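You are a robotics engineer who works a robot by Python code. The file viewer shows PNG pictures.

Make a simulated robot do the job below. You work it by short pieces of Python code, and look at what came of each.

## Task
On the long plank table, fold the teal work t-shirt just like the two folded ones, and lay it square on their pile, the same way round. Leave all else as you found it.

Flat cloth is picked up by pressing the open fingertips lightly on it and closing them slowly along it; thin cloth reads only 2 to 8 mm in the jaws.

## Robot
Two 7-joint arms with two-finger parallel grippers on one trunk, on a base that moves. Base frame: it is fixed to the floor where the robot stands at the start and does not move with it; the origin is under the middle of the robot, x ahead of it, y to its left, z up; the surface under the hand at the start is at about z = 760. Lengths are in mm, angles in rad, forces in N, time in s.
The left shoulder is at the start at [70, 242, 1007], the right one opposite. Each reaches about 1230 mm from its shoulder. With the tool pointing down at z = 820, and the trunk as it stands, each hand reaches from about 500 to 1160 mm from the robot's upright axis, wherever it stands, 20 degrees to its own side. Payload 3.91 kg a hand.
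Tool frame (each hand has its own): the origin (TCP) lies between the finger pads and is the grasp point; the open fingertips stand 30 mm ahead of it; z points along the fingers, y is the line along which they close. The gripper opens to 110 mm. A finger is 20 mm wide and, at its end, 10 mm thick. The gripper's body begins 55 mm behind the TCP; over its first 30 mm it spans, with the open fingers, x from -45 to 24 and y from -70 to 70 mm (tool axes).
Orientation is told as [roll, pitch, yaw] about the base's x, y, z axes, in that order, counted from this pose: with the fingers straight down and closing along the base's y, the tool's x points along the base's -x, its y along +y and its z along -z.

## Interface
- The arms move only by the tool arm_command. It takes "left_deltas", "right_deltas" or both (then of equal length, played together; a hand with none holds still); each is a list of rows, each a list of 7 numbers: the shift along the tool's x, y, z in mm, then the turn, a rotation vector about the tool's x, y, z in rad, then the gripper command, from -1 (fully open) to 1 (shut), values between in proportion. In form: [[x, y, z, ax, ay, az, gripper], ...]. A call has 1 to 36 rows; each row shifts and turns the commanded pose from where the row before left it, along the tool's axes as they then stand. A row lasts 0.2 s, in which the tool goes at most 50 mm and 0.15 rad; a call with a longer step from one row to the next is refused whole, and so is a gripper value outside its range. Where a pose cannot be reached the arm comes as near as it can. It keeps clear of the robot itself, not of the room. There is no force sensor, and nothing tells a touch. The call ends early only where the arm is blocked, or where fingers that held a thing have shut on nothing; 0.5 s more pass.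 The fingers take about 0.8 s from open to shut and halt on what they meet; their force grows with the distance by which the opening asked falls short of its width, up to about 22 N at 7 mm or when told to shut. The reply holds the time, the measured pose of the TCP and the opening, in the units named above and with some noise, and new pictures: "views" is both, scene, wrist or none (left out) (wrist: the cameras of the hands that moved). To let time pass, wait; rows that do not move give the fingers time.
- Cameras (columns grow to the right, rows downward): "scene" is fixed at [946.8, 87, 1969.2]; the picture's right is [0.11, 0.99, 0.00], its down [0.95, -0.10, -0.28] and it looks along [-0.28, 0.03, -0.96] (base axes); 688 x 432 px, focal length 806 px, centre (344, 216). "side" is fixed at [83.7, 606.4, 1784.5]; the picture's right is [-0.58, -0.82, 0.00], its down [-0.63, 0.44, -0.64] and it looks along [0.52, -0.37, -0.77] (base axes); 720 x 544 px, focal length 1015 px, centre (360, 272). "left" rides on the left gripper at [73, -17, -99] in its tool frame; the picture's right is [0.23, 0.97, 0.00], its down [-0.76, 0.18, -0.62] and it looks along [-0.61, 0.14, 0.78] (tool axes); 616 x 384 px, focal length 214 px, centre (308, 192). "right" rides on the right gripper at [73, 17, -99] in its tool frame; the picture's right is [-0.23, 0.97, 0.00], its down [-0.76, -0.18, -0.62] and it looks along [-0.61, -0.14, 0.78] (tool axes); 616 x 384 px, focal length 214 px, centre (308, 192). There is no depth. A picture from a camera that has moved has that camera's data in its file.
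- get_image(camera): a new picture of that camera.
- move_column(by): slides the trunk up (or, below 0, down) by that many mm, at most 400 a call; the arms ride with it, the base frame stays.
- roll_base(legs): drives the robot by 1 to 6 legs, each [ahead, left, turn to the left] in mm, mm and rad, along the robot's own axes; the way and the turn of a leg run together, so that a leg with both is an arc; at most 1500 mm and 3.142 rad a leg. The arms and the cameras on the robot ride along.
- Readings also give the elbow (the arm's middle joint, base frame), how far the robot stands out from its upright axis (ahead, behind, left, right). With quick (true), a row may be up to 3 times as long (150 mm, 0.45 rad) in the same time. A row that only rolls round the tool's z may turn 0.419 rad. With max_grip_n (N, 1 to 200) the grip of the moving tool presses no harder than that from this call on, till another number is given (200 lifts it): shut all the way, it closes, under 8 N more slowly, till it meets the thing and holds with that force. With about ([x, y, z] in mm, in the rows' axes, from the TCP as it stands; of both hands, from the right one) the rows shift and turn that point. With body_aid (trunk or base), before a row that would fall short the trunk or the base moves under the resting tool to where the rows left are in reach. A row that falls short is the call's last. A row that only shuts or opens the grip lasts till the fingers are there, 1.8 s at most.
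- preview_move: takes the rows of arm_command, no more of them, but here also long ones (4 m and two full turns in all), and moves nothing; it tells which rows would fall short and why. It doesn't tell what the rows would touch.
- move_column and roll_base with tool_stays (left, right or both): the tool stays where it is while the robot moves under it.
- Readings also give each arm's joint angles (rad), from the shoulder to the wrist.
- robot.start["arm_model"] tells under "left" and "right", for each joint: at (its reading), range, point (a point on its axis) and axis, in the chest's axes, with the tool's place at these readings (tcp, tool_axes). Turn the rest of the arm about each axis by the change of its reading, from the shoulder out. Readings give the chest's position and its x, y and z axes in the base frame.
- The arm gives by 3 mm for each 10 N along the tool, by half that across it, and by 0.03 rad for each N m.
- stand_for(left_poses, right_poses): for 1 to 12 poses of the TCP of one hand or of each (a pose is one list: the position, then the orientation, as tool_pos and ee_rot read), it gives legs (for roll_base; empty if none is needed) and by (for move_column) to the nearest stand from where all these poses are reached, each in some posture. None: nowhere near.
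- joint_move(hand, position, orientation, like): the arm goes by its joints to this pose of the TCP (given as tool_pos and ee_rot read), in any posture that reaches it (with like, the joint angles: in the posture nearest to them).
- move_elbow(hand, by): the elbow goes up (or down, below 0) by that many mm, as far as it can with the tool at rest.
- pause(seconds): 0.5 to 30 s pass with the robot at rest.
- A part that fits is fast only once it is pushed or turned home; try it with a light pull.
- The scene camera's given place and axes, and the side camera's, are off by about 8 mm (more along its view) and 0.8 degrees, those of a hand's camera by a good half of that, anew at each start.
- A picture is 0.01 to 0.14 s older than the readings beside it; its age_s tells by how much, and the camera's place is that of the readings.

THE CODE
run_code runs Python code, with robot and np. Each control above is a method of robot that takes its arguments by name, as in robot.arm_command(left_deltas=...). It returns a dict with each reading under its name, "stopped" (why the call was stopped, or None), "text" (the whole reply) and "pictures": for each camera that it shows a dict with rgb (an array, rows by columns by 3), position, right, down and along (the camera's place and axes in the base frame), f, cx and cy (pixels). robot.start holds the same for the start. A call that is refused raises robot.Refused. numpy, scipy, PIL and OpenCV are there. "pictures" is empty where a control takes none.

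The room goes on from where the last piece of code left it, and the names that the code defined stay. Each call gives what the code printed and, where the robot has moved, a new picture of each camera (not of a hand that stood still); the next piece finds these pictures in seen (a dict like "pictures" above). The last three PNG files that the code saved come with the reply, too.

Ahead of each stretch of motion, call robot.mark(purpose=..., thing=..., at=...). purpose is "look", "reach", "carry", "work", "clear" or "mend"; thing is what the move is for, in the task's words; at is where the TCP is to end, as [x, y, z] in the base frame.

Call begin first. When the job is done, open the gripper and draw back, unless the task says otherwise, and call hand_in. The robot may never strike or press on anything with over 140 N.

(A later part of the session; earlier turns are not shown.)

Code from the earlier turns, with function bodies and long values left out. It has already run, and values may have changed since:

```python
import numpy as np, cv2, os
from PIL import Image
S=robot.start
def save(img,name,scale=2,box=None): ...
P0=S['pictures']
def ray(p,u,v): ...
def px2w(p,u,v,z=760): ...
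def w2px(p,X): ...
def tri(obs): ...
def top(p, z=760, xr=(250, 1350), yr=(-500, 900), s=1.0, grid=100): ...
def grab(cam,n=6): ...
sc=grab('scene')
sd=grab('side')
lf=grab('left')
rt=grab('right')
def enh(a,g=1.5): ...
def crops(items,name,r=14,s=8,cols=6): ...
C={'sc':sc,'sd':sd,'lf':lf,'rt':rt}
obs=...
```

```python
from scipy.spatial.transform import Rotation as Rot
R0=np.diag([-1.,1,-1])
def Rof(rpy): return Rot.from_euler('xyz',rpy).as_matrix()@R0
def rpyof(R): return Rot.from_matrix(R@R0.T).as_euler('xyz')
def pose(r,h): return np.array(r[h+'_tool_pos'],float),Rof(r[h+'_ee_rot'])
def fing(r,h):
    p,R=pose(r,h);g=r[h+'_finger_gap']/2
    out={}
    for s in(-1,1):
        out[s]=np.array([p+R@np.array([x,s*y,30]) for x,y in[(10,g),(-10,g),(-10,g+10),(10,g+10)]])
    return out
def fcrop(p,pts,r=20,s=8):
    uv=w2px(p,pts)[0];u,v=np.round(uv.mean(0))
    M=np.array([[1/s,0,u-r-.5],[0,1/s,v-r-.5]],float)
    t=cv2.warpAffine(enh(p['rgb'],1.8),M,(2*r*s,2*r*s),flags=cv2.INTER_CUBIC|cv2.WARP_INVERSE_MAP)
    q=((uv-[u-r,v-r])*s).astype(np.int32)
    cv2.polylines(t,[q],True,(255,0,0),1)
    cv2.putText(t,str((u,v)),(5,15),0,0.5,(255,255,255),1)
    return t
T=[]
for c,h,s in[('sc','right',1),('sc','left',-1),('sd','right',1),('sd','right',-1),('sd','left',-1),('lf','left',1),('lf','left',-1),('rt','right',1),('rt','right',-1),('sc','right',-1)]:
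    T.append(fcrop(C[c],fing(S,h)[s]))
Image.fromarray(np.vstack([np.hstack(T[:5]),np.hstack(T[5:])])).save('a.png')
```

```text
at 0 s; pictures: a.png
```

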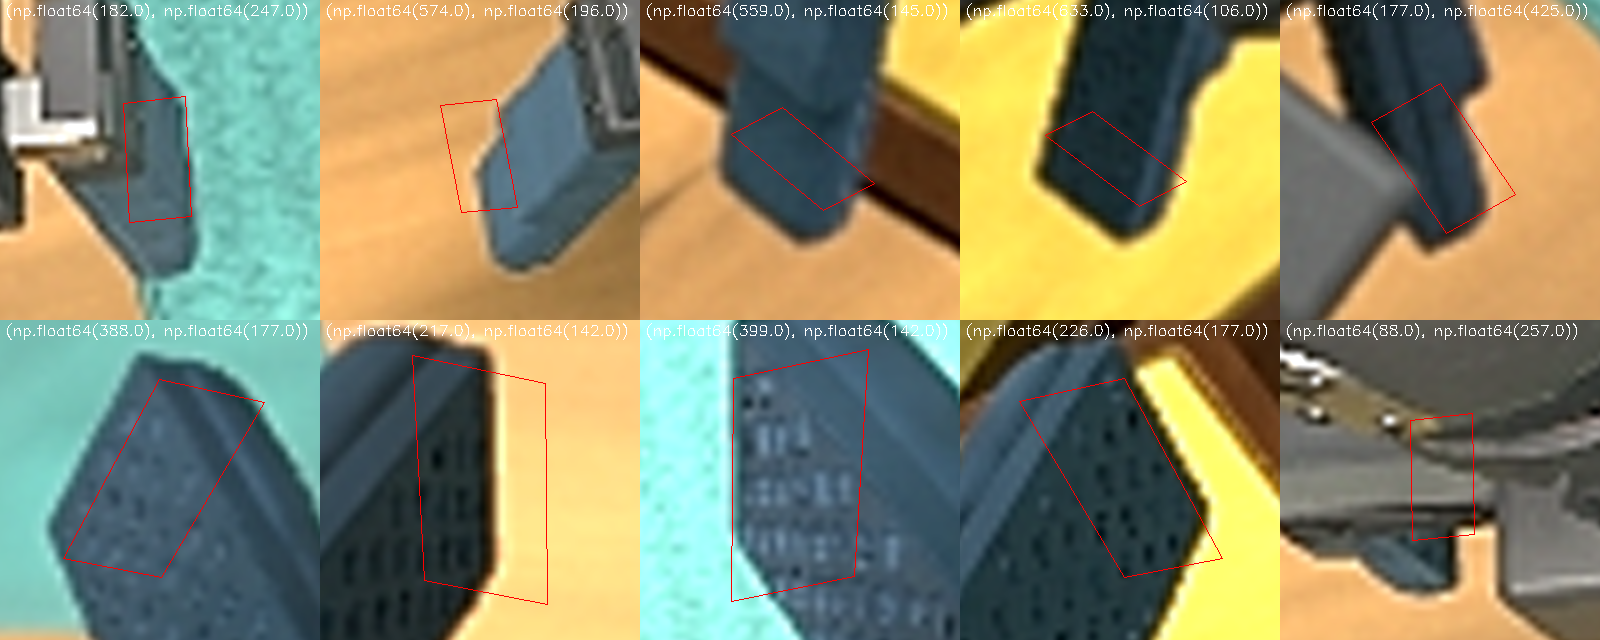

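```python
from scipy.optimize import least_squares
obs={
'sc':{'hemR':(153.8,156.5),'hemL':(452,77.3),'pitL':(541.3,319),'cufLl':(564.3,298),'cufLu':(651.8,368.8),'oRn':(285.8,410.3),'oRf':(288.6,421.5),'oLn':(483,351.5),'oLf':(486.3,361.5),'wLn':(489.3,369.7),'wLf':(496,391.3),'pitR':(214.8,415.6),'cufRl':(180,411)},
'sd':{'hemR':(692.3,342.5),'oRn':(385.2,203.5),'oRf':(377.5,197.3),'oLn':(219.8,326),'oLf':(212.3,319),'wLn':(205.8,313.7),'wLf':(190.5,299.5),'pitR':(445,176.3),'cufRl':(476,166.7),'cufRu':(445.6,95.6),'colR':(220.8,137.4),'colL':(136.3,190.2),'tabFR':(377,35)},
'lf':{'pitL':(213.2,179.2),'cufLl':(243,169.3)},
'rt':{'pitR':(363.7,184),'cufRl':(336.3,184.6)}}
known=[]
for c,h,s,off in[('sc','right',1,(.5,6.8)),('sc','left',-1,(3.5,7)),('sd','right',1,(-2,4.8)),('sd','right',-1,(-1.6,4.9)),('sd','left',-1,(-2.8,2.8)),('lf','left',1,(-2.1,-3.4)),('lf','left',-1,(-6.4,-4)),('rt','right',1,(-.2,-6.4)),('rt','right',-1,(-.7,-5.4))]:
    X=fing(S,h)[s][:2].mean(0)
    known.append((c,X,w2px(C[c],X)[0]+off))
# line observations: (cam, px, landmark a, landmark b)
def edge_pts(p,pa,pb,n=6,w=5):
    a=p['rgb'].astype(float);m=a[...,0]-a[...,1]
    pa=np.array(pa,float);pb=np.array(pb,float);d=(pb-pa)/np.linalg.norm(pb-pa);nn=np.array([-d[1],d[0]]);out=[]
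    from scipy.ndimage import map_coordinates
    for t in np.linspace(0,1,n):
        c=pa+(pb-pa)*t;ss=np.arange(-w,w+.01,.25)
        pr=np.mean([map_coordinates(m,[(c[1]+k*d[1]+ss*nn[1])-.5,(c[0]+k*d[0]+ss*nn[0])-.5],order=1) for k in(-2,-1,0,1,2)],0)
        mid=(pr[:4].mean()+pr[-4:].mean())/2;i=np.argmin(np.abs(pr-mid)+.01*np.abs(ss))
        out.append(c+ss[i]*nn)
    return out
lines=[]
for q in edge_pts(lf,(165,6),(195,120),4): lines.append(('lf',q,'hemL','pitL'))
for q in edge_pts(rt,(302,6),(359,172),4): lines.append(('rt',q,'hemR','pitR'))
for q in edge_pts(sd,(200,410),(335,540),4): lines.append(('sd',q,'hemL','pitL'))
lines+= [('lf',np.array([5,184.5]),'oLn','oRn'),('lf',np.array([5,192.8]),'oLf','oRf'),('rt',np.array([610,115.3]),'oLn','oRn'),('rt',np.array([610,124]),'oLf','oRf')]
names=sorted({k for c in obs for k in obs[c]})
def corr(p,x):
    # x: shift along right,down,along; rotation vector in camera axes
    M=np.stack([p['right'],p['down'],p['along']],1)
    q=dict(p);q['position']=p['position']+M@x[:3]
    M2=M@Rot.from_rotvec(x[3:]).as_matrix()
    q['right'],q['down'],q['along']=M2.T
    return q
cams=['sc','sd','lf','rt']
sig={'sc':[5,5,9,.008,.008,.008],'sd':[5,5,9,.008,.008,.008],'lf':[3,3,4,.005,.005,.005],'rt':[3,3,4,.005,.005,.005]}
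def res(x):
    cc={c:corr(C[c],x[6*i:6*i+6]) for i,c in enumerate(cams)}
    z=x[24];pts={k:np.r_[x[25+2*i:27+2*i],z] for i,k in enumerate(names)}
    r=[]
    for i,c in enumerate(cams): r+=list(x[6*i:6*i+6]/sig[c])
    for c in obs:
        for k,uv in obs[c].items(): r+=list((w2px(cc[c],pts[k])[0]-uv)/.5)
    for c,X,uv in known: r+=list((w2px(cc[c],X)[0]-uv)/1.0)
    for c,uv,a,b in lines:
        A=w2px(cc[c],pts[a]*.5+pts[b]*.5)[0];B=w2px(cc[c],pts[b])[0];d=(B-A)/np.linalg.norm(B-A)
        r.append(((uv-A)@[-d[1],d[0]])/.7)
    return np.array(r)
x0=np.r_[np.zeros(24),760,np.concatenate([px2w(C[[c for c in obs if k in obs[c]][0]],*obs[[c for c in obs if k in obs[c]][0]][k])[:2] for k in names])]
sol=least_squares(res,x0,x_scale='jac')
x=sol.x;cov=np.linalg.inv(sol.jac.T@sol.jac)
print('z',x[24],np.sqrt(cov[24,24]),'cost',sol.cost)
CORR={n:x[6*i:6*i+6] for i,n in enumerate(['scene','side','left','right'])}
for k,v in CORR.items(): print(k,np.round(v,4))
LM={k:x[25+2*i:27+2*i] for i,k in enumerate(names)}
for k in LM: print(k,np.round(LM[k],1))
print(np.round(res(x)[24:],1))
```

```text
z 761.0419263321733 1.1671323925524333 cost 12.995974310531132
scene [-3.14060e+00 -1.10540e+00  1.30814e+01  7.50000e-03  8.00000e-04
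 -4.50000e-03]
side [-5.40e-02 -2.44e+00 -2.75e+00  1.20e-03  2.20e-03 -6.70e-03]
left [ 2.2886e+00  1.3759e+00  3.3293e+00 -5.2000e-03  1.8000e-03  3.5000e-03]
right [ 1.1124e+00  3.3893e+00  8.5230e-01 -2.5000e-03 -5.5000e-03  8.0000e-04]
colL [1085.6  284.2]
colR [1112.9  131.6]
cufLl [743.8 441.2]
cufLu [861.  549.3]
cufRl [ 850.2 -141.3]
cufRu [ 998.6 -200.9]
hemL [364.1 324.5]
hemR [ 453.1 -165.3]
oLf [825.8 309.2]
oLn [810.6 306.8]
oRf [880.9  12.7]
oRn [865.   10.4]
pitL [771.3 400.3]
pitR [860.9 -91.6]
tabFR [1181.5 -201.5]
wLf [869.4 316.6]
wLn [837.8 311.8]
[ 0.1  0.4 -0.1  0.  -0.7 -0.6  0.6 -0.3 -0.  -0.   0.1  0.3 -0.5  0.2
  0.1  0.1 -0.1  0.4 -0.1  0.1 -0.2 -0.1  0.6 -1.   0.4  0.3  0.4 -0.
  0.2  0.3 -0.4  0.5  0.2  0.2 -0.1  0.1 -0.   0.2 -0.2 -0.  -0.7 -0.6
  0.8 -0.4 -0.   0.   0.   0.   0.   0.  -0.   0.  -0.   1.  -0.6  0.2
 -0.6  0.4  0.5 -0.1 -1.1 -0.2  0.8  0.7  0.   0.2 -0.4  0.6 -0.1 -0.8
  0.  -0.2  0.  -0.2  0.3  0.1  0.   0.1 -0.3  0.1  0.5  0.6  0.7 -0.
 -0.4 -0.8 -0.  -0.1 -0.2  0.  -0.2 -0.4  0.4 -0.7]
at 0 s; pictures: none, as the robot has not moved
```

```python
O=(LM['hemL']+LM['hemR'])/2
d=LM['hemL']-LM['hemR'];TH=np.arctan2(-d[0],d[1]);print(O,np.degrees(TH))
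EU=np.array([np.cos(TH),np.sin(TH),0]);EV=np.array([-np.sin(TH),np.cos(TH),0]);EZ=np.array([0,0,1.])
O3=np.r_[O,0]
def W(u,v,z): return O3+u*EU+v*EV+z*EZ
def UV(X):
    X=np.asarray(X,float)
    if len(X)==2: X=np.r_[X,0]
    return np.array([(X-O3)@EU,(X-O3)@EV,X[2]])
for k in LM: print(k,np.round(UV(LM[k])[:2],1))
def cam(n,avg=4): return corr(grab(n,avg),CORR[n])
def topuv(p,z=761,ur=(-80,780),vr=(-450,850),s=1.0,grid=50,g=1.25):
    us=ur[1]-(np.arange(int((ur[1]-ur[0])*s))+.5)/s;vs=vr[1]-(np.arange(int((vr[1]-vr[0])*s))+.5)/s
    U,V=np.meshgrid(us,vs,indexing='ij')
    Wd=O3+U[...,None]*EU+V[...,None]*EV+z*EZ
    uv,zc=w2px(p,Wd);uv=uv-.5;uv[zc<1]=-10
    im=np.ascontiguousarray(cv2.remap(enh(p['rgb'],g),uv[...,0].astype(np.float32),uv[...,1].astype(np.float32),cv2.INTER_CUBIC))
    if grid:
        for u in range(int(np.ceil(ur[0]/grid))*grid,ur[1],grid):
            r=int((ur[1]-u)*s)
            if r<im.shape[0]: im[r,::6]=(255,255,255); cv2.putText(im,str(u),(2,r-2),0,0.4,(255,255,0),1)
        for v in range(int(np.ceil(vr[0]/grid))*grid,vr[1],grid):
            c=int((vr[1]-v)*s)
            if c<im.shape[1]: im[::6,c]=(255,255,255); cv2.putText(im,str(v),(c+2,12),0,0.4,(255,255,0),1)
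    return im
def pxuv(p,u,v,z=761): return np.round(UV(px2w(p,u,v,z)),1)
SC,SD,LF,RT=[corr(C[c],CORR[n]) for c,n in zip(cams,['scene','side','left','right'])]
Image.fromarray(topuv(SD)).save('a.png')
# pile
for nm,a,b in[('top far right corner',(540+563/5,20+1285/5),(200+537/4,768/4)),('low far right',(540+478/5,20+1278/5),(200+492/4,705/4)),('orange end top',(540+437/5,20+965/5),(200+580/4,475/4)),('orange low',(540+372/5,20+958/5),(200+548/4,410/4))]:
    X,e=tri([(SC,*a),(LF,*b)]);print(nm,np.round(UV(X),1),e)
Image.fromarray(np.hstack([topuv(SC,800,(-40,420),(380,800),1.7),topuv(LF,800,(-40,420),(380,800),1.7)])).save('b.png')
print('robot',UV([0,0,0]))
```

```text
[408.58229343  79.57922069] 10.303760512098327
colL [702.7  80.2]
colR [702.3 -74.8]
cufLl [394.5 295.9]
cufLu [529.2 381.2]
cufRl [ 395.  -296.3]
cufRu [ 530.3 -381.5]
hemL [ -0.  248.9]
hemR [   0.  -248.9]
oLf [451.6 151.3]
oLn [436.2 151.6]
oRf [ 452.8 -150.3]
oRn [ 436.6 -149.7]
pitL [414.2 250.7]
pitR [ 414.4 -249.3]
tabFR [ 710.2 -414.8]
wLf [495.8 150.8]
wLn [463.9 151.7]
top far right corner [404.9 422.6 791.2] [array([ 0.3, -0.1]), array([-0.2, -0.1])]
low far right [393.7 407.7 771.3] [array([ 0.3, -0. ]), array([-0.2, -0.2])]
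orange end top [303.6 420.5 798.7] [array([ 0., -0.]), array([ 0., -0.])]
orange low [292.8 412.  779.5] [array([0.9, 0.1]), array([-1. , -0.8])]
robot [-416.22728932   -5.21406707    0.        ]
at 0 s; pictures: a.png, b.png
```

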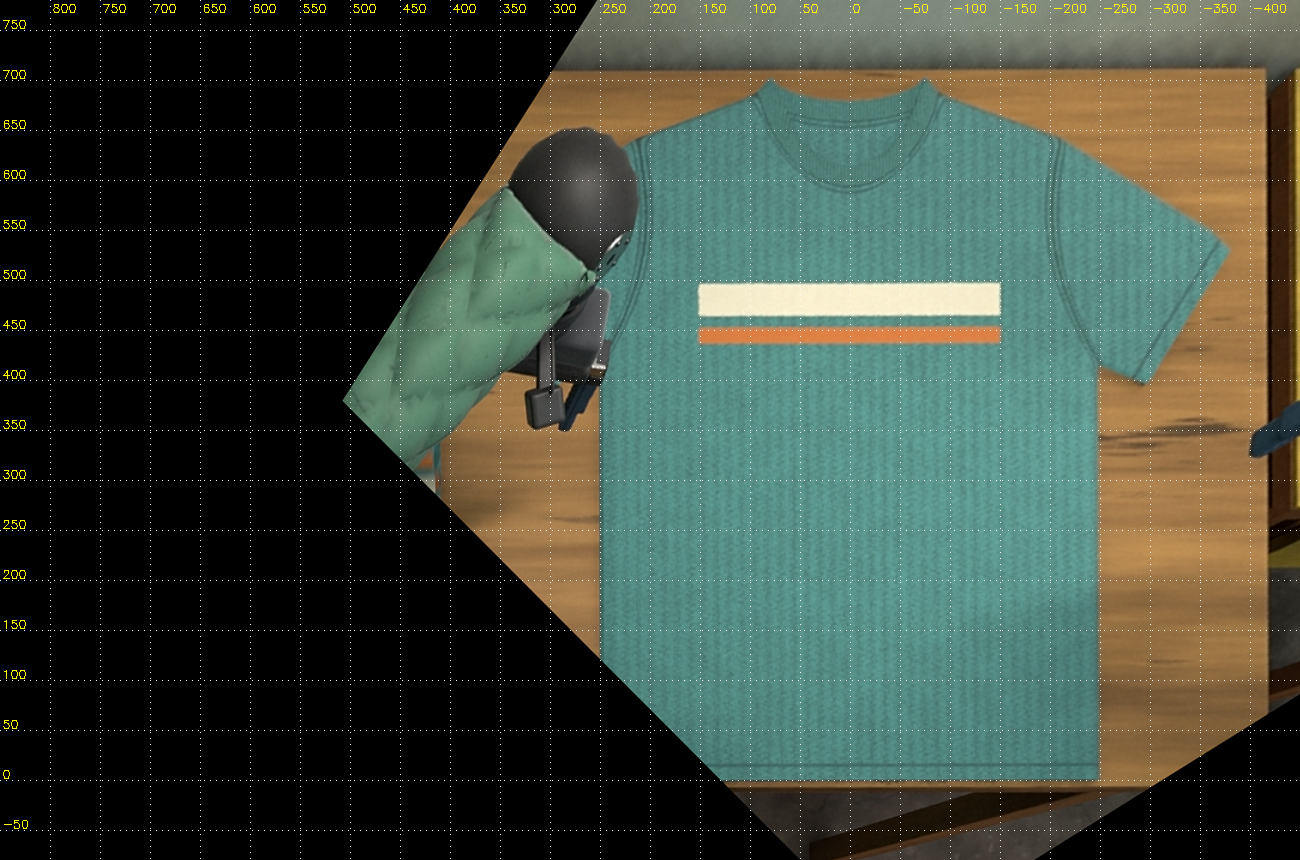

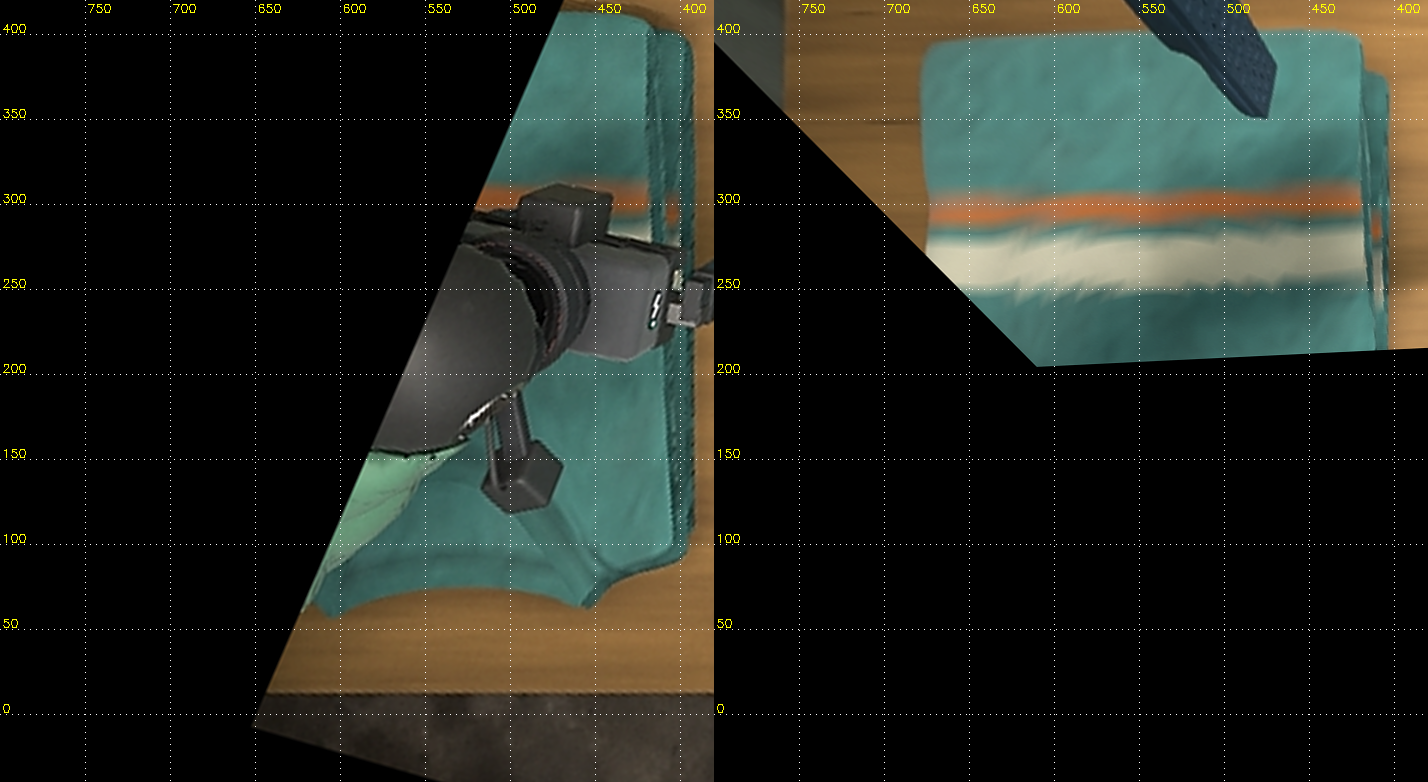

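```python
save(enh(lf['rgb'],2.5),'a.png',2.2)
save(enh(rt['rgb'],3),'b.png',2.2)
def Rt(yaw=0,pitch=0,roll=0):
    # tool pointing down, table aligned; pitch>0: fingers point away from robot(+u); roll>0: fingers point to +v
    Rz=Rot.from_rotvec([0,0,TH]).as_matrix()
    return Rz@Rot.from_rotvec([roll,0,0]).as_matrix()@Rot.from_rotvec([0,-pitch,0]).as_matrix()@Rot.from_rotvec([0,0,yaw]).as_matrix()@R0
def P6(p,R): return [float(a) for a in np.r_[p,rpyof(R)]]
for vf in (130,250):
  for far in('left','right'):
    F=[P6(W(648,v,z),Rt()) for v,z in[(-130,790),(-130,1330),(vf,800)]]
    N=[P6(W(18,v,z),Rt()) for v,z in[(-130,790),(-130,1330),(vf,800)]]
    r=robot.stand_for(left_poses=F if far=='left' else N,right_poses=N if far=='left' else F)
    print(vf,far,r['text'] if r else r)
```

```text
130 left legs: [[150.0, -75.0, 0.0], [0.0, 0.0, -0.262]]
by: 200.0
130 right legs: [[150.0, 75.0, 0.0], [0.0, 0.0, 0.524]]
by: 200.0
250 left legs: [[150.0, 150.0, 0.0], [0.0, 0.0, -0.524]]
by: 200.0
250 right legs: [[150.0, 0.0, 0.0], [0.0, 0.0, 1.047]]
by: 200.0
at 0 s; pictures: scene, side, a.png, b.png
```

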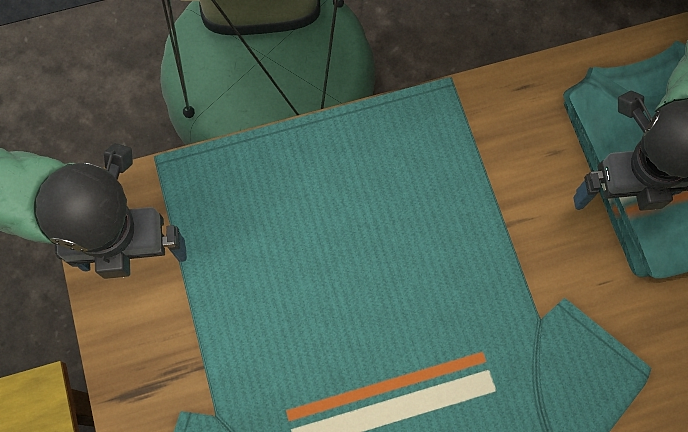

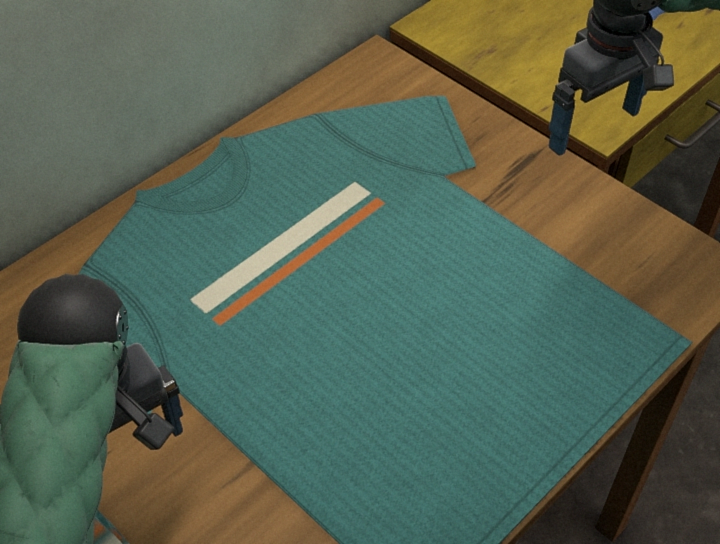

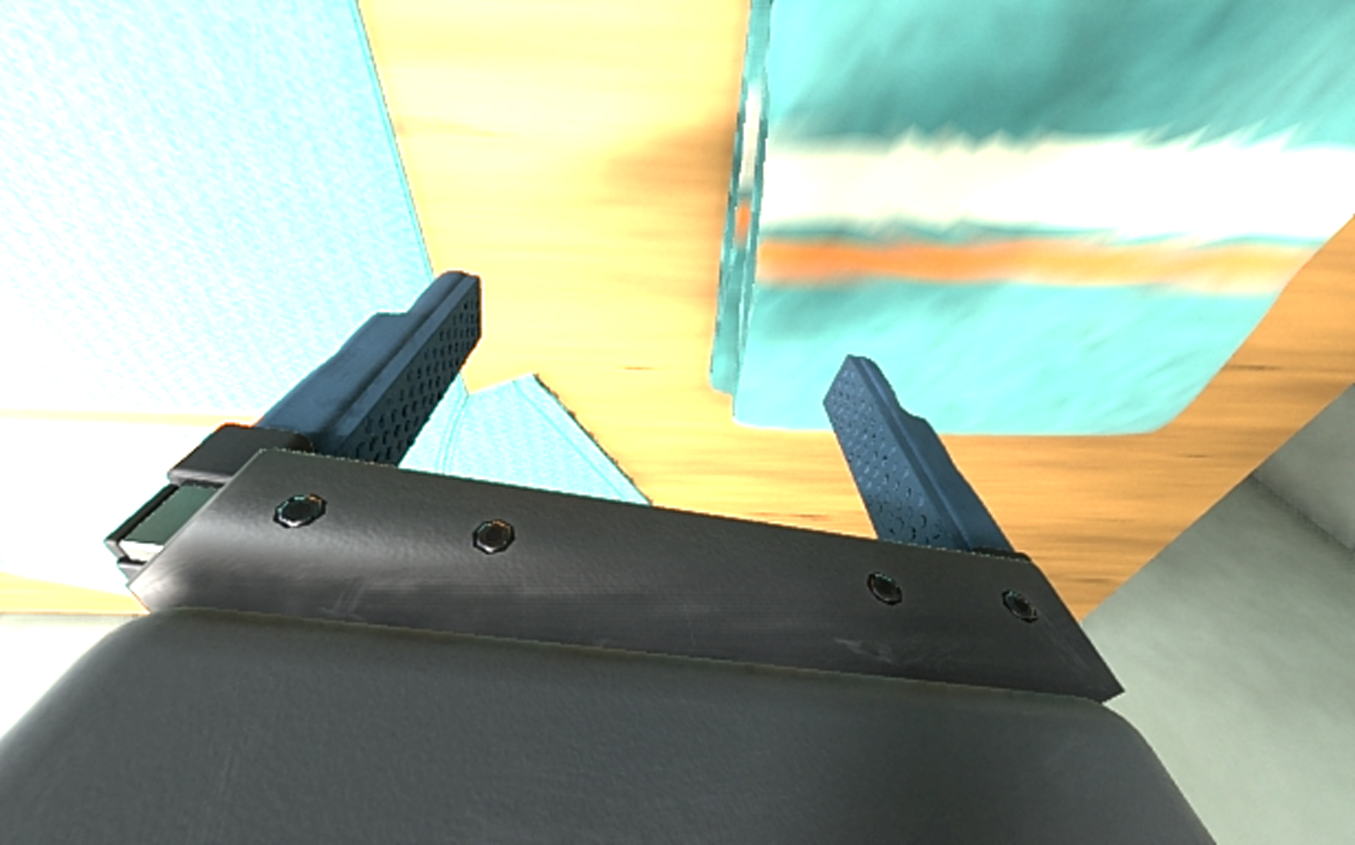

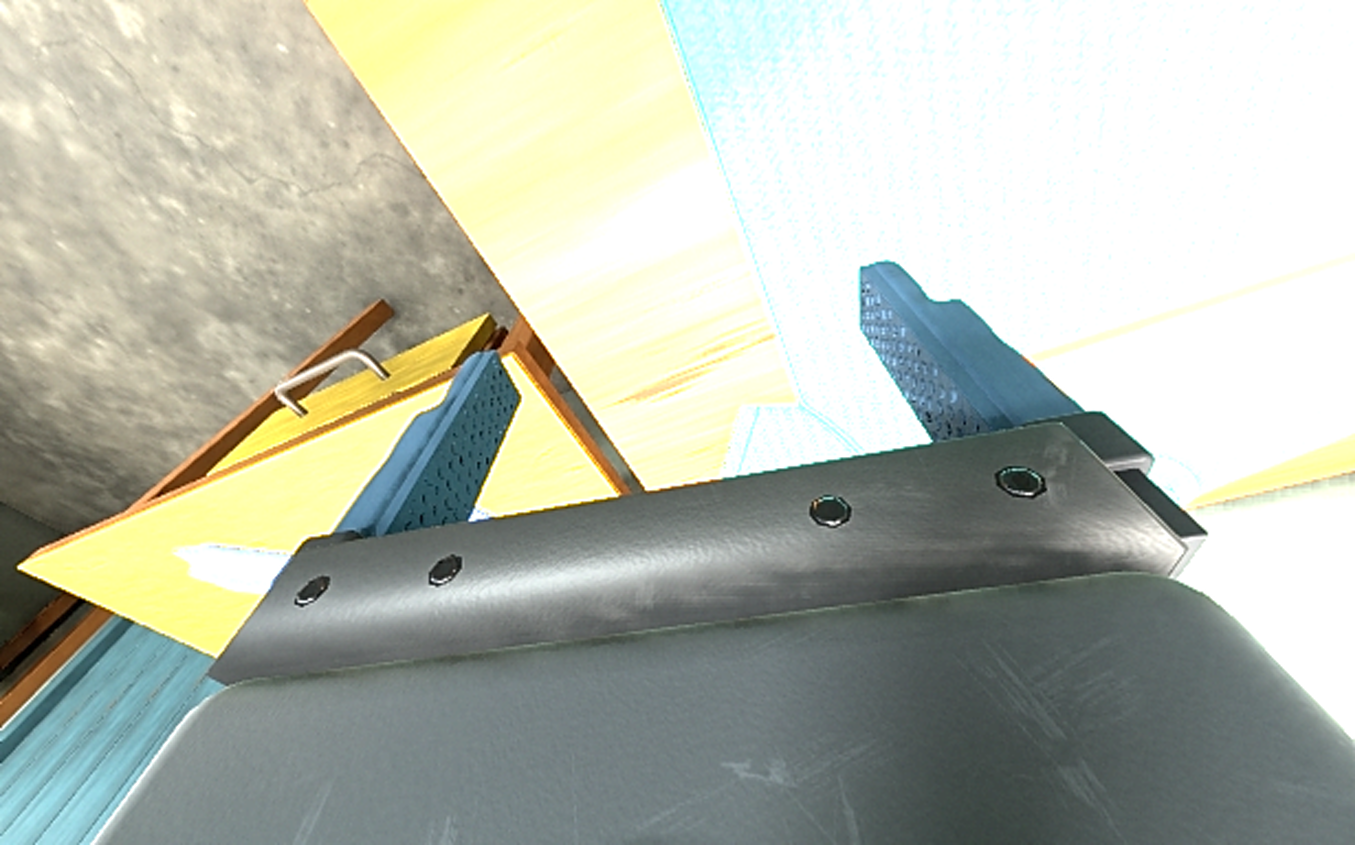

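```python
AM=S['arm_model']
def rotm(a,t):
    K=np.array([[0,-a[2],a[1]],[a[2],0,-a[0]],[-a[1],a[0],0]]);return np.eye(3)+np.sin(t)*K+(1-np.cos(t))*K@K
AX={h:np.array(AM[h]['axis'])/np.linalg.norm(AM[h]['axis'],axis=1)[:,None] for h in AM}
PT={h:np.array(AM[h]['point']) for h in AM}
def fk(h,q):
    m=AM[h];R=np.eye(3);t=np.zeros(3);pts=[];axs=[]
    for i in range(7):
        a=AX[h][i];p=PT[h][i];pts.append(R@p+t);axs.append(R@a)
        Ri=rotm(a,q[i]-m['at'][i]);t=R@(p-Ri@p)+t;R=R@Ri
    return R@np.array(m['tcp'])+t,R@np.array(m['tool_axes']).T,np.array(pts),np.array(axs)
def ik(h,p,R,q0,it=60):
    q=np.array(q0,float);rg=np.array(AM[h]['range']);mid=rg.mean(1);hw=(rg[:,1]-rg[:,0])/2
    for k in range(it):
        pp,RR,pts,axs=fk(h,q)
        e=np.r_[(p-pp)/300,Rot.from_matrix(R@RR.T).as_rotvec()]
        J=np.vstack([np.cross(axs,pp-pts).T/300,axs.T])
        Ji=J.T@np.linalg.inv(J@J.T+1e-3*np.eye(6))
        g=-((q-mid)/hw)**7*0.15
        dq=Ji@e+(np.eye(7)-np.linalg.pinv(J)@J)@g*(k<it-8)
        n=np.abs(dq).max()
        if n>.3:dq*=.3/n
        q=np.clip(q+dq,rg[:,0]+.02,rg[:,1]-.02)
        if n<2e-3: break
    pp,RR,pts,axs=fk(h,q)
    return q,np.linalg.norm(p-pp)+300*np.linalg.norm(Rot.from_matrix(R@RR.T).as_rotvec()),pts
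print(fk('left',S['left_joint angles'])[0],np.round(np.linalg.norm(np.diff(PT['left'],axis=0),axis=1)))
def rows_to(cur,way,maxs=45,maxa=.13):
    # cur=(p,R); way=list of (p,R,g): one row per entry
    p,R=cur;out=[]
    for p2,R2,g in way:
        out.append([float(a) for a in np.r_[R.T@(p2-p),Rot.from_matrix(R.T@R2).as_rotvec(),g]]);p,R=p2,R2
    return out
cl,cr=pose(S,'left'),pose(S,'right')
r=robot.preview_move(left_deltas=rows_to(cl,[(W(648,-130,900),Rt(),0),(W(648,-130,790),Rt(),0),(W(648,-250,1330),Rt(),0),(W(648,280,800),Rt(roll=-.7),0)]),
 right_deltas=rows_to(cr,[(W(18,-130,900),Rt(),0),(W(18,-130,790),Rt(),0),(W(18,-250,1330),Rt(),0),(W(18,280,800),Rt(roll=-.7),0)]))
print(r['text'])
```

```text
[620.37366807 502.17228123 -74.85887457] [ 87. 162. 380. 164. 339.  55.]
left hand would fall short: row 3, 4 (row 3: the arm is stretched; short by 353.0 mm and 0.0 rad; another posture of the arm reaches the last pose; with body_aid the robot looks for a place from which the rows are in reach)
right hand would fall short: row 4 (row 4: the arm would meet the other arm; short by 119.0 mm and 0.105 rad; no clear posture reaches the last pose from here; it does with the base 71.0 mm ahead and 71.0 to the left; it does with the tool turned by [0.157, 0.175, -0.122] rad about the base axes; with body_aid the robot looks for a place from which the rows are in reach)
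at 0 s; pictures: scene, side
```

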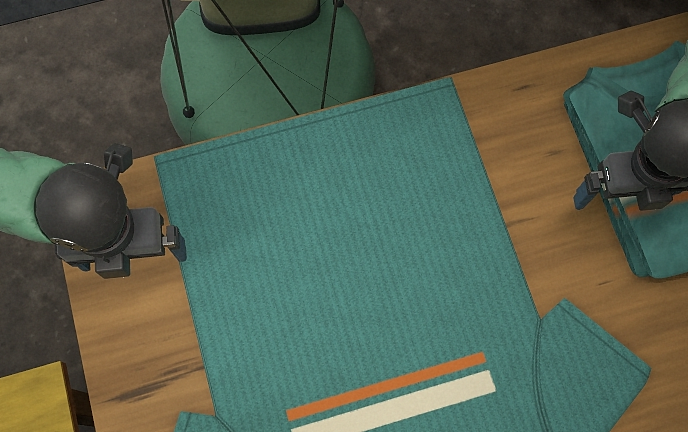

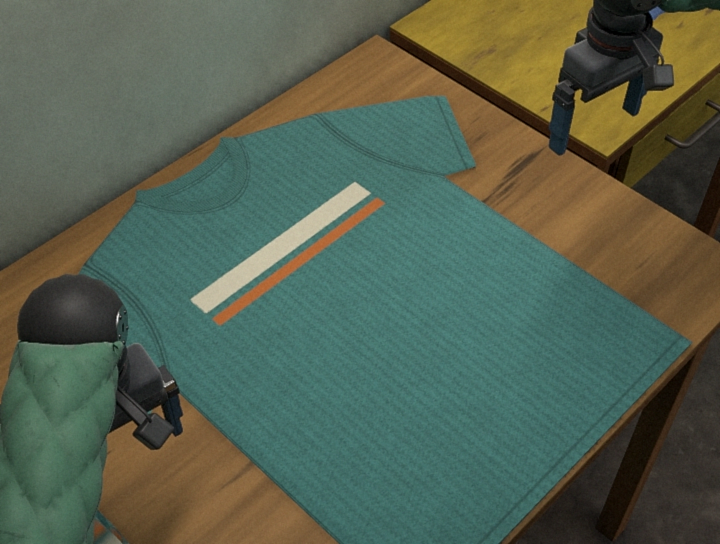

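```python
def chest(ub,vb,hd,dz):
    return W(ub,vb,1007+dz),Rot.from_rotvec([0,0,TH+hd]).as_matrix()
def segd(a,b,c,d):
    t=np.linspace(0,1,12)[:,None];A=a+(b-a)*t;B=c+(d-c)*t
    return np.min(np.linalg.norm(A[:,None]-B[None],axis=2))
def plan1(v0,v1,vf):
    return [((648,v0,790,0),(18,v0,790,0)),((648,v1,1310,-.3),(18,v1,1310,-.3)),((648,(v1+vf)/2,1050,-.6),(18,(v1+vf)/2,1050,-.6)),((648,vf,800,-.75),(18,vf,800,-.75)),
      ((530,vf-490,790,0),(18,vf-360,790,0)),((530,vf-30,810,-.7),(18,vf-160,810,-.7))]
res_=[]
for vf in(200,280):
  pl=plan1(-130,vf-520,vf)
  for ub in(-420,-380,-340,-300,-260):
    for vb in range(-200,401,50):
      for hd in np.radians([0,-15,-30,-45,-60,-75]):
        for dz in(100,200,300):
          c,Rc=chest(ub,vb,hd,dz);m=1e9
          for Lp,Rp in pl:
            ws={}
            for h,pp,sg in(('left',Lp,1),('right',Rp,-1)):
              w=Rc.T@(W(*pp[:3])-Rt(roll=pp[3])[:,2]*190-c);ws[h]=w
              sh=np.array([62,sg*242,0]);dd=np.linalg.norm(w-sh)
              m=min(m,1035-dd,dd-370,np.hypot(w[0],w[1])-280)
            m=min(m,segd(np.array([62,242,0]),ws['left'],ws['right'],np.array([62,-242,0]))-150)
          res_.append((m,vf,ub,vb,round(np.degrees(hd)),dz))
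res_.sort(reverse=True)
for vf in(200,280):
    for r_ in [a for a in res_ if a[1]==vf][:10]: print(np.round(r_))
```

```text
[  70.  200. -340.  250.  -60.  300.]
[  70.  200. -340.  300.  -75.  300.]
[  56.  200. -340.  350.  -75.  300.]
[  55.  200. -380.  300.  -75.  300.]
[  50.  200. -340.  300.  -75.  200.]
[  48.  200. -300.  250.  -60.  300.]
[  48.  200. -300.  250.  -60.  200.]
[  46.  200. -340.  250.  -60.  200.]
[  46.  200. -300.  250.  -75.  300.]
[  46.  200. -340.  200.  -60.  300.]
[  68.  280. -340.  400.  -75.  300.]
[  58.  280. -340.  300.  -60.  300.]
[  54.  280. -340.  250.  -45.  300.]
[  53.  280. -340.  350.  -60.  300.]
[  52.  280. -340.  350.  -75.  300.]
[  50.  280. -340.  400.  -75.  200.]
[  48.  280. -380.  300.  -60.  300.]
[  45.  280. -340.  300.  -60.  200.]
[  44.  280. -300.  350.  -60.  300.]
[  44.  280. -300.  350.  -60.  200.]
at 0 s; pictures: none, as the robot has not moved
```

```python
def emu(st,p,R):
    c,Rc=chest(*st);R0c=Rot.from_rotvec([0,0,-.002]).as_matrix()
    M=R0c@Rc.T
    return np.array([1.8,-1.8,1007])+M@(p-c),M@R
def prev(st,Lw,Rw):
    L=[(*emu(st,p,R),0) for p,R in Lw];Rr=[(*emu(st,p,R),0) for p,R in Rw]
    try:
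        return robot.preview_move(left_deltas=rows_to(cl,L),right_deltas=rows_to(cr,Rr))['text']
    except robot.Refused as e: return 'refused '+str(e)
def way1(v1,vf):
    pts=[(-130,880,0),(-130,790,0),((v1-130)/2,1050,-.1),(v1,1320,-.2),((v1*3+vf)/4,1190,-.35),((v1+vf)/2,1060,-.5),((v1+3*vf)/4,930,-.65),(vf,800,-.75),(vf+60,880,-.6)]
    return [(W(648,v,z),Rt(roll=r)) for v,z,r in pts],[(W(18,v,z),Rt(roll=r)) for v,z,r in pts]
for st in[(-340,250,-60,300),(-340,250,-45,300),(-340,200,-45,250),(-320,200,-40,250),(-340,300,-60,300),(-320,250,-50,200)]:
  for v1,vf in[(-300,230)]:
    s=(st[0],st[1],np.radians(st[2]),st[3])
    print(st,vf,prev(s,*way1(v1,vf)),'\n')
```

```text
(-340, 250, -60, 300) 230 right hand would fall short: row 8, 9 (row 8: the arm would meet the robot's body; short by 135.0 mm and 0.07 rad; no clear posture reaches the last pose from here; it does with the base 0.0 mm ahead and 100.0 to the left and the trunk moved by 300.0; with body_aid the robot looks for a place from which the rows are in reach) 

(-340, 250, -45, 300) 230 right hand would fall short: row 8, 9 (row 8: the arm would meet the robot's body; short by 22.0 mm and 0.017 rad; no clear posture reaches the last pose from here; it does with the base 0.0 mm ahead and 100.0 to the left; it does with the tool turned by [0.017, 0.244, -0.105] rad about the base axes; with body_aid the robot looks for a place from which the rows are in reach) 

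(-340, 200, -45, 250) 230 right hand would fall short: row 8, 9 (row 8: the arm would meet the robot's body; short by 88.0 mm and 0.035 rad; no clear posture reaches the last pose from here; it does with the base -71.0 mm ahead and 71.0 to the left; it does with the tool turned by [0.367, 0.367, 0.0] rad about the base axes; with body_aid the robot looks for a place from which the rows are in reach) 

(-320, 200, -40, 250) 230 right hand would fall short: row 8, 9 (row 8: the arm would meet the robot's body; short by 55.0 mm and 0.017 rad; no clear posture reaches the last pose from here; it does with the base 0.0 mm ahead and 100.0 to the left; it does with the tool turned by [0.209, 0.175, 0.0] rad about the base axes; with body_aid the robot looks for a place from which the rows are in reach) 

(-340, 300, -60, 300) 230 right hand would fall short: row 8, 9 (row 8: the arm would meet the robot's body; short by 81.0 mm and 0.035 rad; no clear posture reaches the last pose from here; it does with the base -71.0 mm ahead and 71.0 to the left and the trunk moved by -150.0; it does with the tool turned by [0.262, 0.454, 0.0] rad about the base axes; with body_aid the robot looks for a place from which the rows are in reach) 

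(-320, 250, -50, 200) 230 right hand would fall short: row 8, 9 (row 8: the arm would meet the robot's body; short by 70.0 mm and 0.035 rad; no clear posture reaches the last pose from here; it does with the base -71.0 mm ahead and 71.0 to the left; it does with the tool turned by [0.0, 0.489, -0.209] rad about the base axes; with body_aid the robot looks for a place from which the rows are in reach)
at 0 s; pictures: scene, side
```

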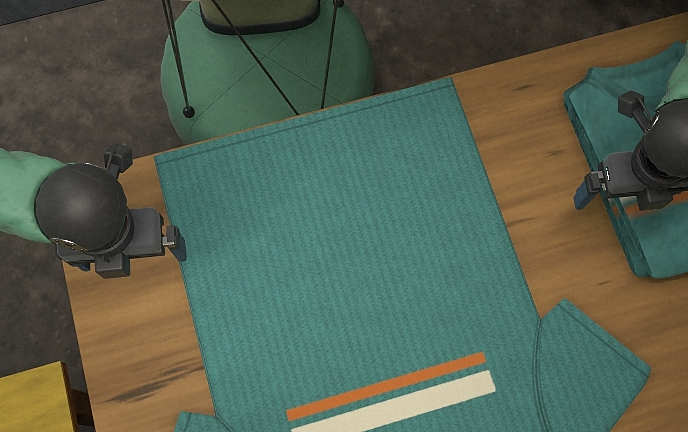

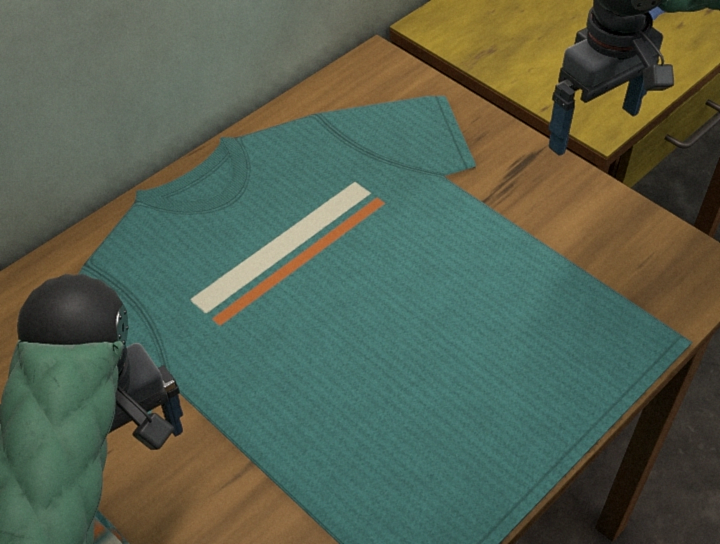

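```python
import time,re
def short(t):
    return ' | '.join(re.findall(r'(\w+) hand would fall short: (row [\d, ]+)\(row \d+: ([^;]+); short by ([\d.]+)',t) and [' '.join(m) for m in re.findall(r'(\w+) hand would fall short: (row [\d, ]+)\(row \d+: ([^;]+); short by ([\d.]+)',t)]) or t[:80]
def way1(v1,vf,pit=.2):
    pts=[(-130,880,0,0),(-130,790,0,0),((v1-130)/2,1050,-.1,.5),(v1,1320,-.2,1),((v1*3+vf)/4,1190,-.35,.75),((v1+vf)/2,1060,-.5,.5),((v1+3*vf)/4,930,-.65,.25),(vf,800,-.75,0),(vf+50,860,-.7,0)]
    return [(W(648,v,z),Rt(roll=r,pitch=pit*k)) for v,z,r,k in pts],[(W(18,v,z),Rt(roll=r)) for v,z,r,k in pts]
t0=time.time()
for st in[(-380,250,-45,300),(-380,300,-45,300),(-360,300,-45,250),(-360,280,-40,250),(-380,330,-50,250),(-380,250,-35,250),(-360,330,-45,250),(-400,280,-45,250)]:
    s=(st[0],st[1],np.radians(st[2]),st[3])
    print(st,short(prev(s,*way1(-290,230))),round(time.time()-t0))
```

```text
(-380, 250, -45, 300) right row 8, 9  the arm would meet the robot's body 22.0 1
(-380, 300, -45, 300) right row 9  the arm would meet the robot's body 20.0 2
(-360, 300, -45, 250) right row 9  the arm would meet the robot's body 20.0 3
(-360, 280, -40, 250) left row 4  the arm is stretched 12.0 4
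(-380, 330, -50, 250) left row 4  the arm is stretched 31.0 | right row 9  the arm would meet the robot's body 29.0 5
(-380, 250, -35, 250) left row 4  the arm is stretched 71.0 6
(-360, 330, -45, 250) left row 4  the arm is stretched 52.0 7
(-400, 280, -45, 250) left row 4  the arm is stretched 43.0 | right row 9  the arm would meet the robot's body 63.0 9
at 0 s; pictures: scene, side
```

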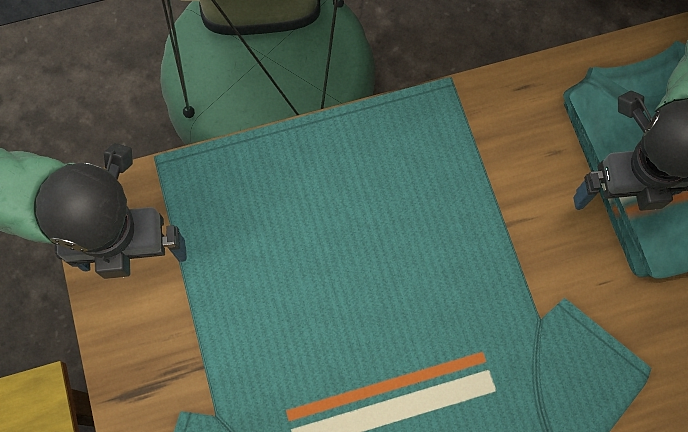

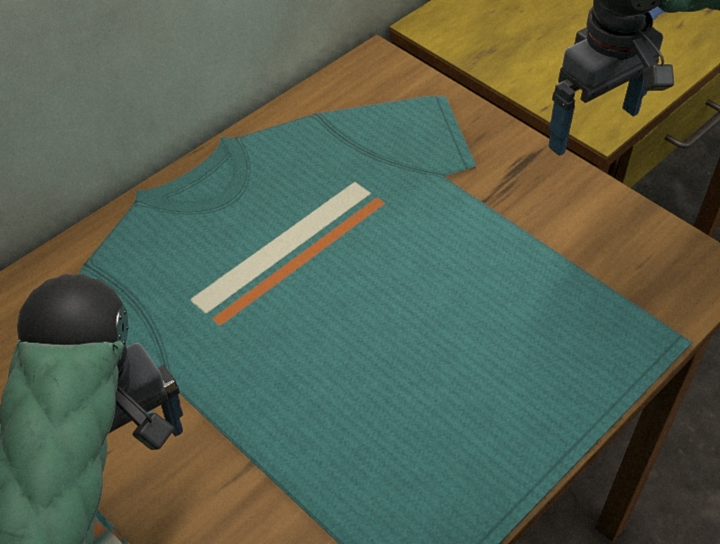

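```python
from scipy.interpolate import PchipInterpolator
from scipy.spatial.transform import Slerp
def G(w): return float(np.clip(1-w/55,-1,1))
def TP(u,v,z,yaw=0,pitch=0,roll=0):
    R=Rt(yaw,pitch,roll); return W(u,v,z)-30*R[:,2],R     # pose from the fingertip place
def way1(v1,vf,pit=.2):
    pts=[(-131,850,0,0),(-131,758,0,0),((v1-130)/2,1020,-.1,.5),(v1,1295,-.2,1),((v1*3+vf)/4,1165,-.35,.75),((v1+vf)/2,1035,-.5,.5),((v1+3*vf)/4,905,-.65,.25),(vf,780,-.75,0),(vf+50,830,-.7,0)]
    return [TP(640,v,z,roll=r,pitch=pit*k) for v,z,r,k in pts],[TP(18,v,z,roll=r) for v,z,r,k in pts]
def way2(vf):
    L=[TP(520,vf-465,850),TP(520,vf-465,760),TP(520,vf-240,980,roll=-.3),TP(520,vf-20,790,roll=-.7),TP(520,vf+30,840,roll=-.7)]
    R=[TP(18,vf-345,850),TP(18,vf-345,760),TP(18,vf-240,860,roll=-.3),TP(18,vf-140,790,roll=-.7),TP(18,vf-90,840,roll=-.7)]
    return L,R
for st in[(-350,280,-40,300),(-350,280,-37,300),(-340,270,-36,300),(-350,300,-42,300)]:
    s=(st[0],st[1],np.radians(st[2]),st[3])
    print(st,short(prev(s,*way1(-280,225))),'//',short(prev(s,*way2(225))))
CMD={}
def sync(r,hands=('left','right')):
    for h in hands:
        p,R=pose(r,h);CMD[h]=(p,R,CMD[h][2] if h in CMD else -1.)
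def mkpath(ways,step=40,astep=.12,ease=2):
    # ways: {hand:[(p,R,g),...]} equal length; smooth path through them, eased at both ends
    full={h:[CMD[h]]+list(w) for h,w in ways.items()};n=len(next(iter(full.values())))
    seg=np.array([max(max(np.linalg.norm(f[i+1][0]-f[i][0])/step,Rot.from_matrix(f[i][1].T@f[i+1][1]).magnitude()/astep) for f in full.values()) for i in range(n-1)])+1e-3
    T=np.r_[0,np.cumsum(seg)];N=int(np.ceil(T[-1]))+ease
    while True:
        w=np.minimum(1,np.minimum(np.arange(1,N+1),np.arange(N,0,-1))/(ease+1));ts=np.minimum(np.cumsum(w)/w.sum()*T[-1],T[-1])
        out={};ok=True
        for h,f in full.items():
            Pp=PchipInterpolator(T,np.array([a[0] for a in f]))(ts) if n>2 else f[0][0]+(f[1][0]-f[0][0])*(ts/T[-1])[:,None]
            Rs=Slerp(T,Rot.from_matrix(np.array([a[1] for a in f])))(ts).as_matrix()
            gs=np.interp(ts,T,[a[2] for a in f])
            out[h]=list(zip(Pp,Rs,gs));rw=np.array(rows_to(CMD[h][:2],out[h]))
            if np.linalg.norm(rw[:,:3],axis=1).max()>49.5 or np.linalg.norm(rw[:,3:6],axis=1).max()>.148: ok=False
        if ok: return out
        N+=1
def show(r):
    for h in('left','right'):
        p,R=pose(r,h);c=CMD[h]
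        print(h,'tip',np.round(UV(p+30*R[:,2]),1),'err',np.round([(p-c[0])@EU,(p-c[0])@EV,(p-c[0])[2]],1),'aerr',round(Rot.from_matrix(c[1].T@R).magnitude(),3),'gap',r[h+'_finger_gap'],'elbow',np.round(UV(r[h+'_elbow'])))
    print('t',r['t'],'stopped',r['stopped'])
def play(out,check=True,**kw):
    global last
    N=len(next(iter(out.values())))
    for i in range(0,N,36):
        args={h+'_deltas':rows_to(CMD[h][:2],o[i:i+36]) for h,o in out.items()}
        if check:
            t=robot.preview_move(**args)['text']
            if 'short' in t: print('PREVIEW',t); return None
        last=robot.arm_command(**args,views='none',**kw)
        for h,o in out.items(): CMD[h]=o[i:i+36][-1]
        if last['stopped']: print(last['text']); break
    show(last); return last
def go(step=40,astep=.12,ease=2,check=True,kw={},**ways): return play(mkpath(ways,step,astep,ease),check,**kw)
def leg(r,u,v,hd):
    x,y,h=r['robot x, y, heading'];d=W(u,v,0)[:2]-[x,y];w=TH+hd-h
    d=np.array([[np.cos(h),np.sin(h)],[-np.sin(h),np.cos(h)]])@d
    V=np.eye(2) if abs(w)<1e-4 else np.array([[np.sin(w),-(1-np.cos(w))],[1-np.cos(w),np.sin(w)]])/w
    a=np.linalg.solve(V,d);return [float(a[0]),float(a[1]),float(w)]
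print(leg(S,-350,280,np.radians(-39)))
```

```text
(-350, 280, -40, 300) right row 9  the arm would meet the robot's body 10.0 // every row is in reach
(-350, 280, -37, 300) every row is in reach // every row is in reach
(-340, 270, -36, 300) every row is in reach // every row is in reach
(-350, 300, -42, 300) every row is in reach // every row is in reach
[-61.89039799623498, 291.08845270538905, -0.49884386200469566]
at 0 s; pictures: scene, side
```

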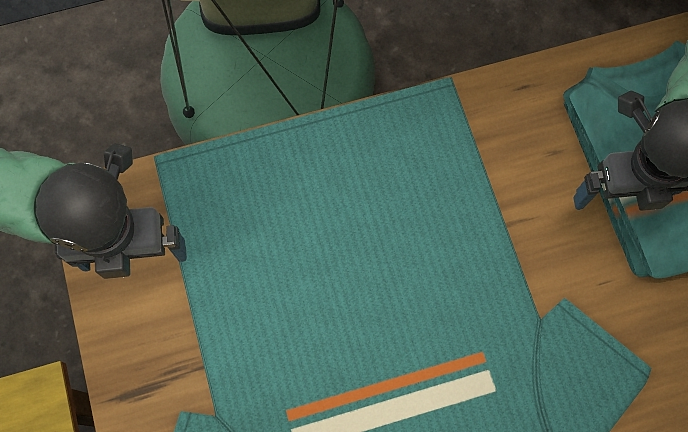

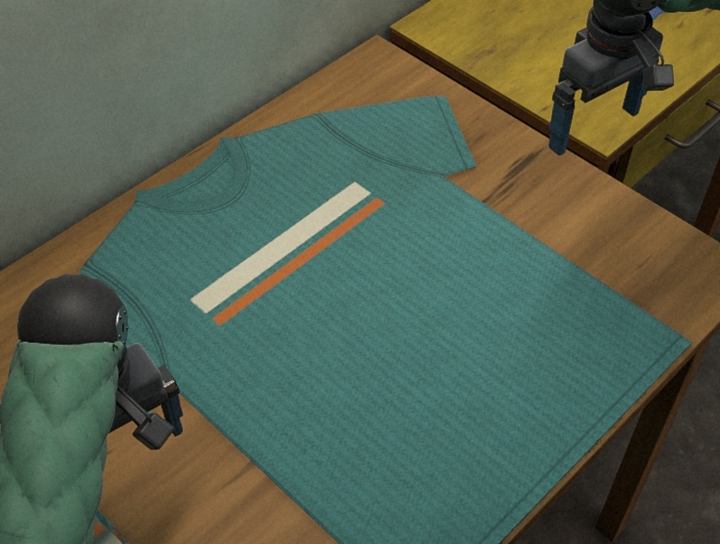

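```python
robot.mark(purpose='reach',thing='teal work t-shirt',at=[float(a) for a in W(640,-131,790)])
r=robot.move_column(by=300);print(r['text'])
LF1=cam('left');SC1=cam('scene');SD1=cam('side')
r=robot.roll_base(legs=[leg(r,-345,280,np.radians(-37))]);print(r['text']);last=r
sync(r);show(r)
save(enh(LF1['rgb'],1.3),'a.png',2)
save(enh(SC1['rgb'],1.3),'b.png',1.5)
```

```text
t: 4.3
left_tool_pos: [636.0, 507.2, 1217.3]
left_ee_rot: [-0.002, 0.003, 0.0]
left_finger_gap: 110.1
left_joint angles: [1.763, 1.381, -1.573, 2.005, 1.681, -1.721, 0.634]
left_elbow: [206.0, 767.0, 1334.0]
right_tool_pos: [670.3, -153.5, 1289.0]
right_ee_rot: [-0.003, 0.002, 0.0]
right_finger_gap: 110.1
right_joint angles: [1.824, 0.808, -1.524, 2.011, -1.318, 1.702, -1.918]
right_elbow: [457.0, -608.0, 1410.0]
trunk travel left (down, up): [-752.0, 188.0]
robot x, y, heading: [1.8, -1.8, -0.002]
stands out: [730.0, 270.0, 850.0, 680.0]
chest position: [10.6, 2.7, 1306.8]
chest axes: [[1.0, -0.0001, -0.0082], [0.0001, 1.0, -0.002], [0.0082, 0.002, 1.0]]
t: 7.2
left_tool_pos: [813.1, 471.2, 1217.8]
left_ee_rot: [-0.004, 0.003, -0.464]
left_finger_gap: 110.1
left_joint angles: [1.763, 1.382, -1.573, 2.007, 1.681, -1.721, 0.634]
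left_elbow: [545.0, 895.0, 1334.0]
right_tool_pos: [548.7, -134.7, 1289.4]
right_ee_rot: [-0.003, 0.002, -0.464]
right_finger_gap: 110.1
right_joint angles: [1.824, 0.806, -1.524, 2.011, -1.319, 1.702, -1.918]
right_elbow: [154.0, -446.0, 1410.0]
trunk travel left (down, up): [-753.0, 187.0]
robot x, y, heading: [16.9, 303.7, -0.46]
stands out: [730.0, 270.0, 850.0, 680.0]
chest position: [28.7, 300.2, 1306.8]
chest axes: [[0.8938, -0.4484, -0.008], [0.4483, 0.8939, -0.0027], [0.0083, -0.0012, 1.0]]
left tip [ 467.9  312.9 1187.8] err [0. 0. 0.] aerr 0.0 gap 110.1 elbow [ 280.  778. 1334.]
right tip [  99.4 -235.9 1259.4] err [0. 0. 0.] aerr 0.0 gap 110.1 elbow [-344. -472. 1410.]
t 7.2 stopped None
at 7 s; pictures: scene, right, left, side, a.png, b.png
```

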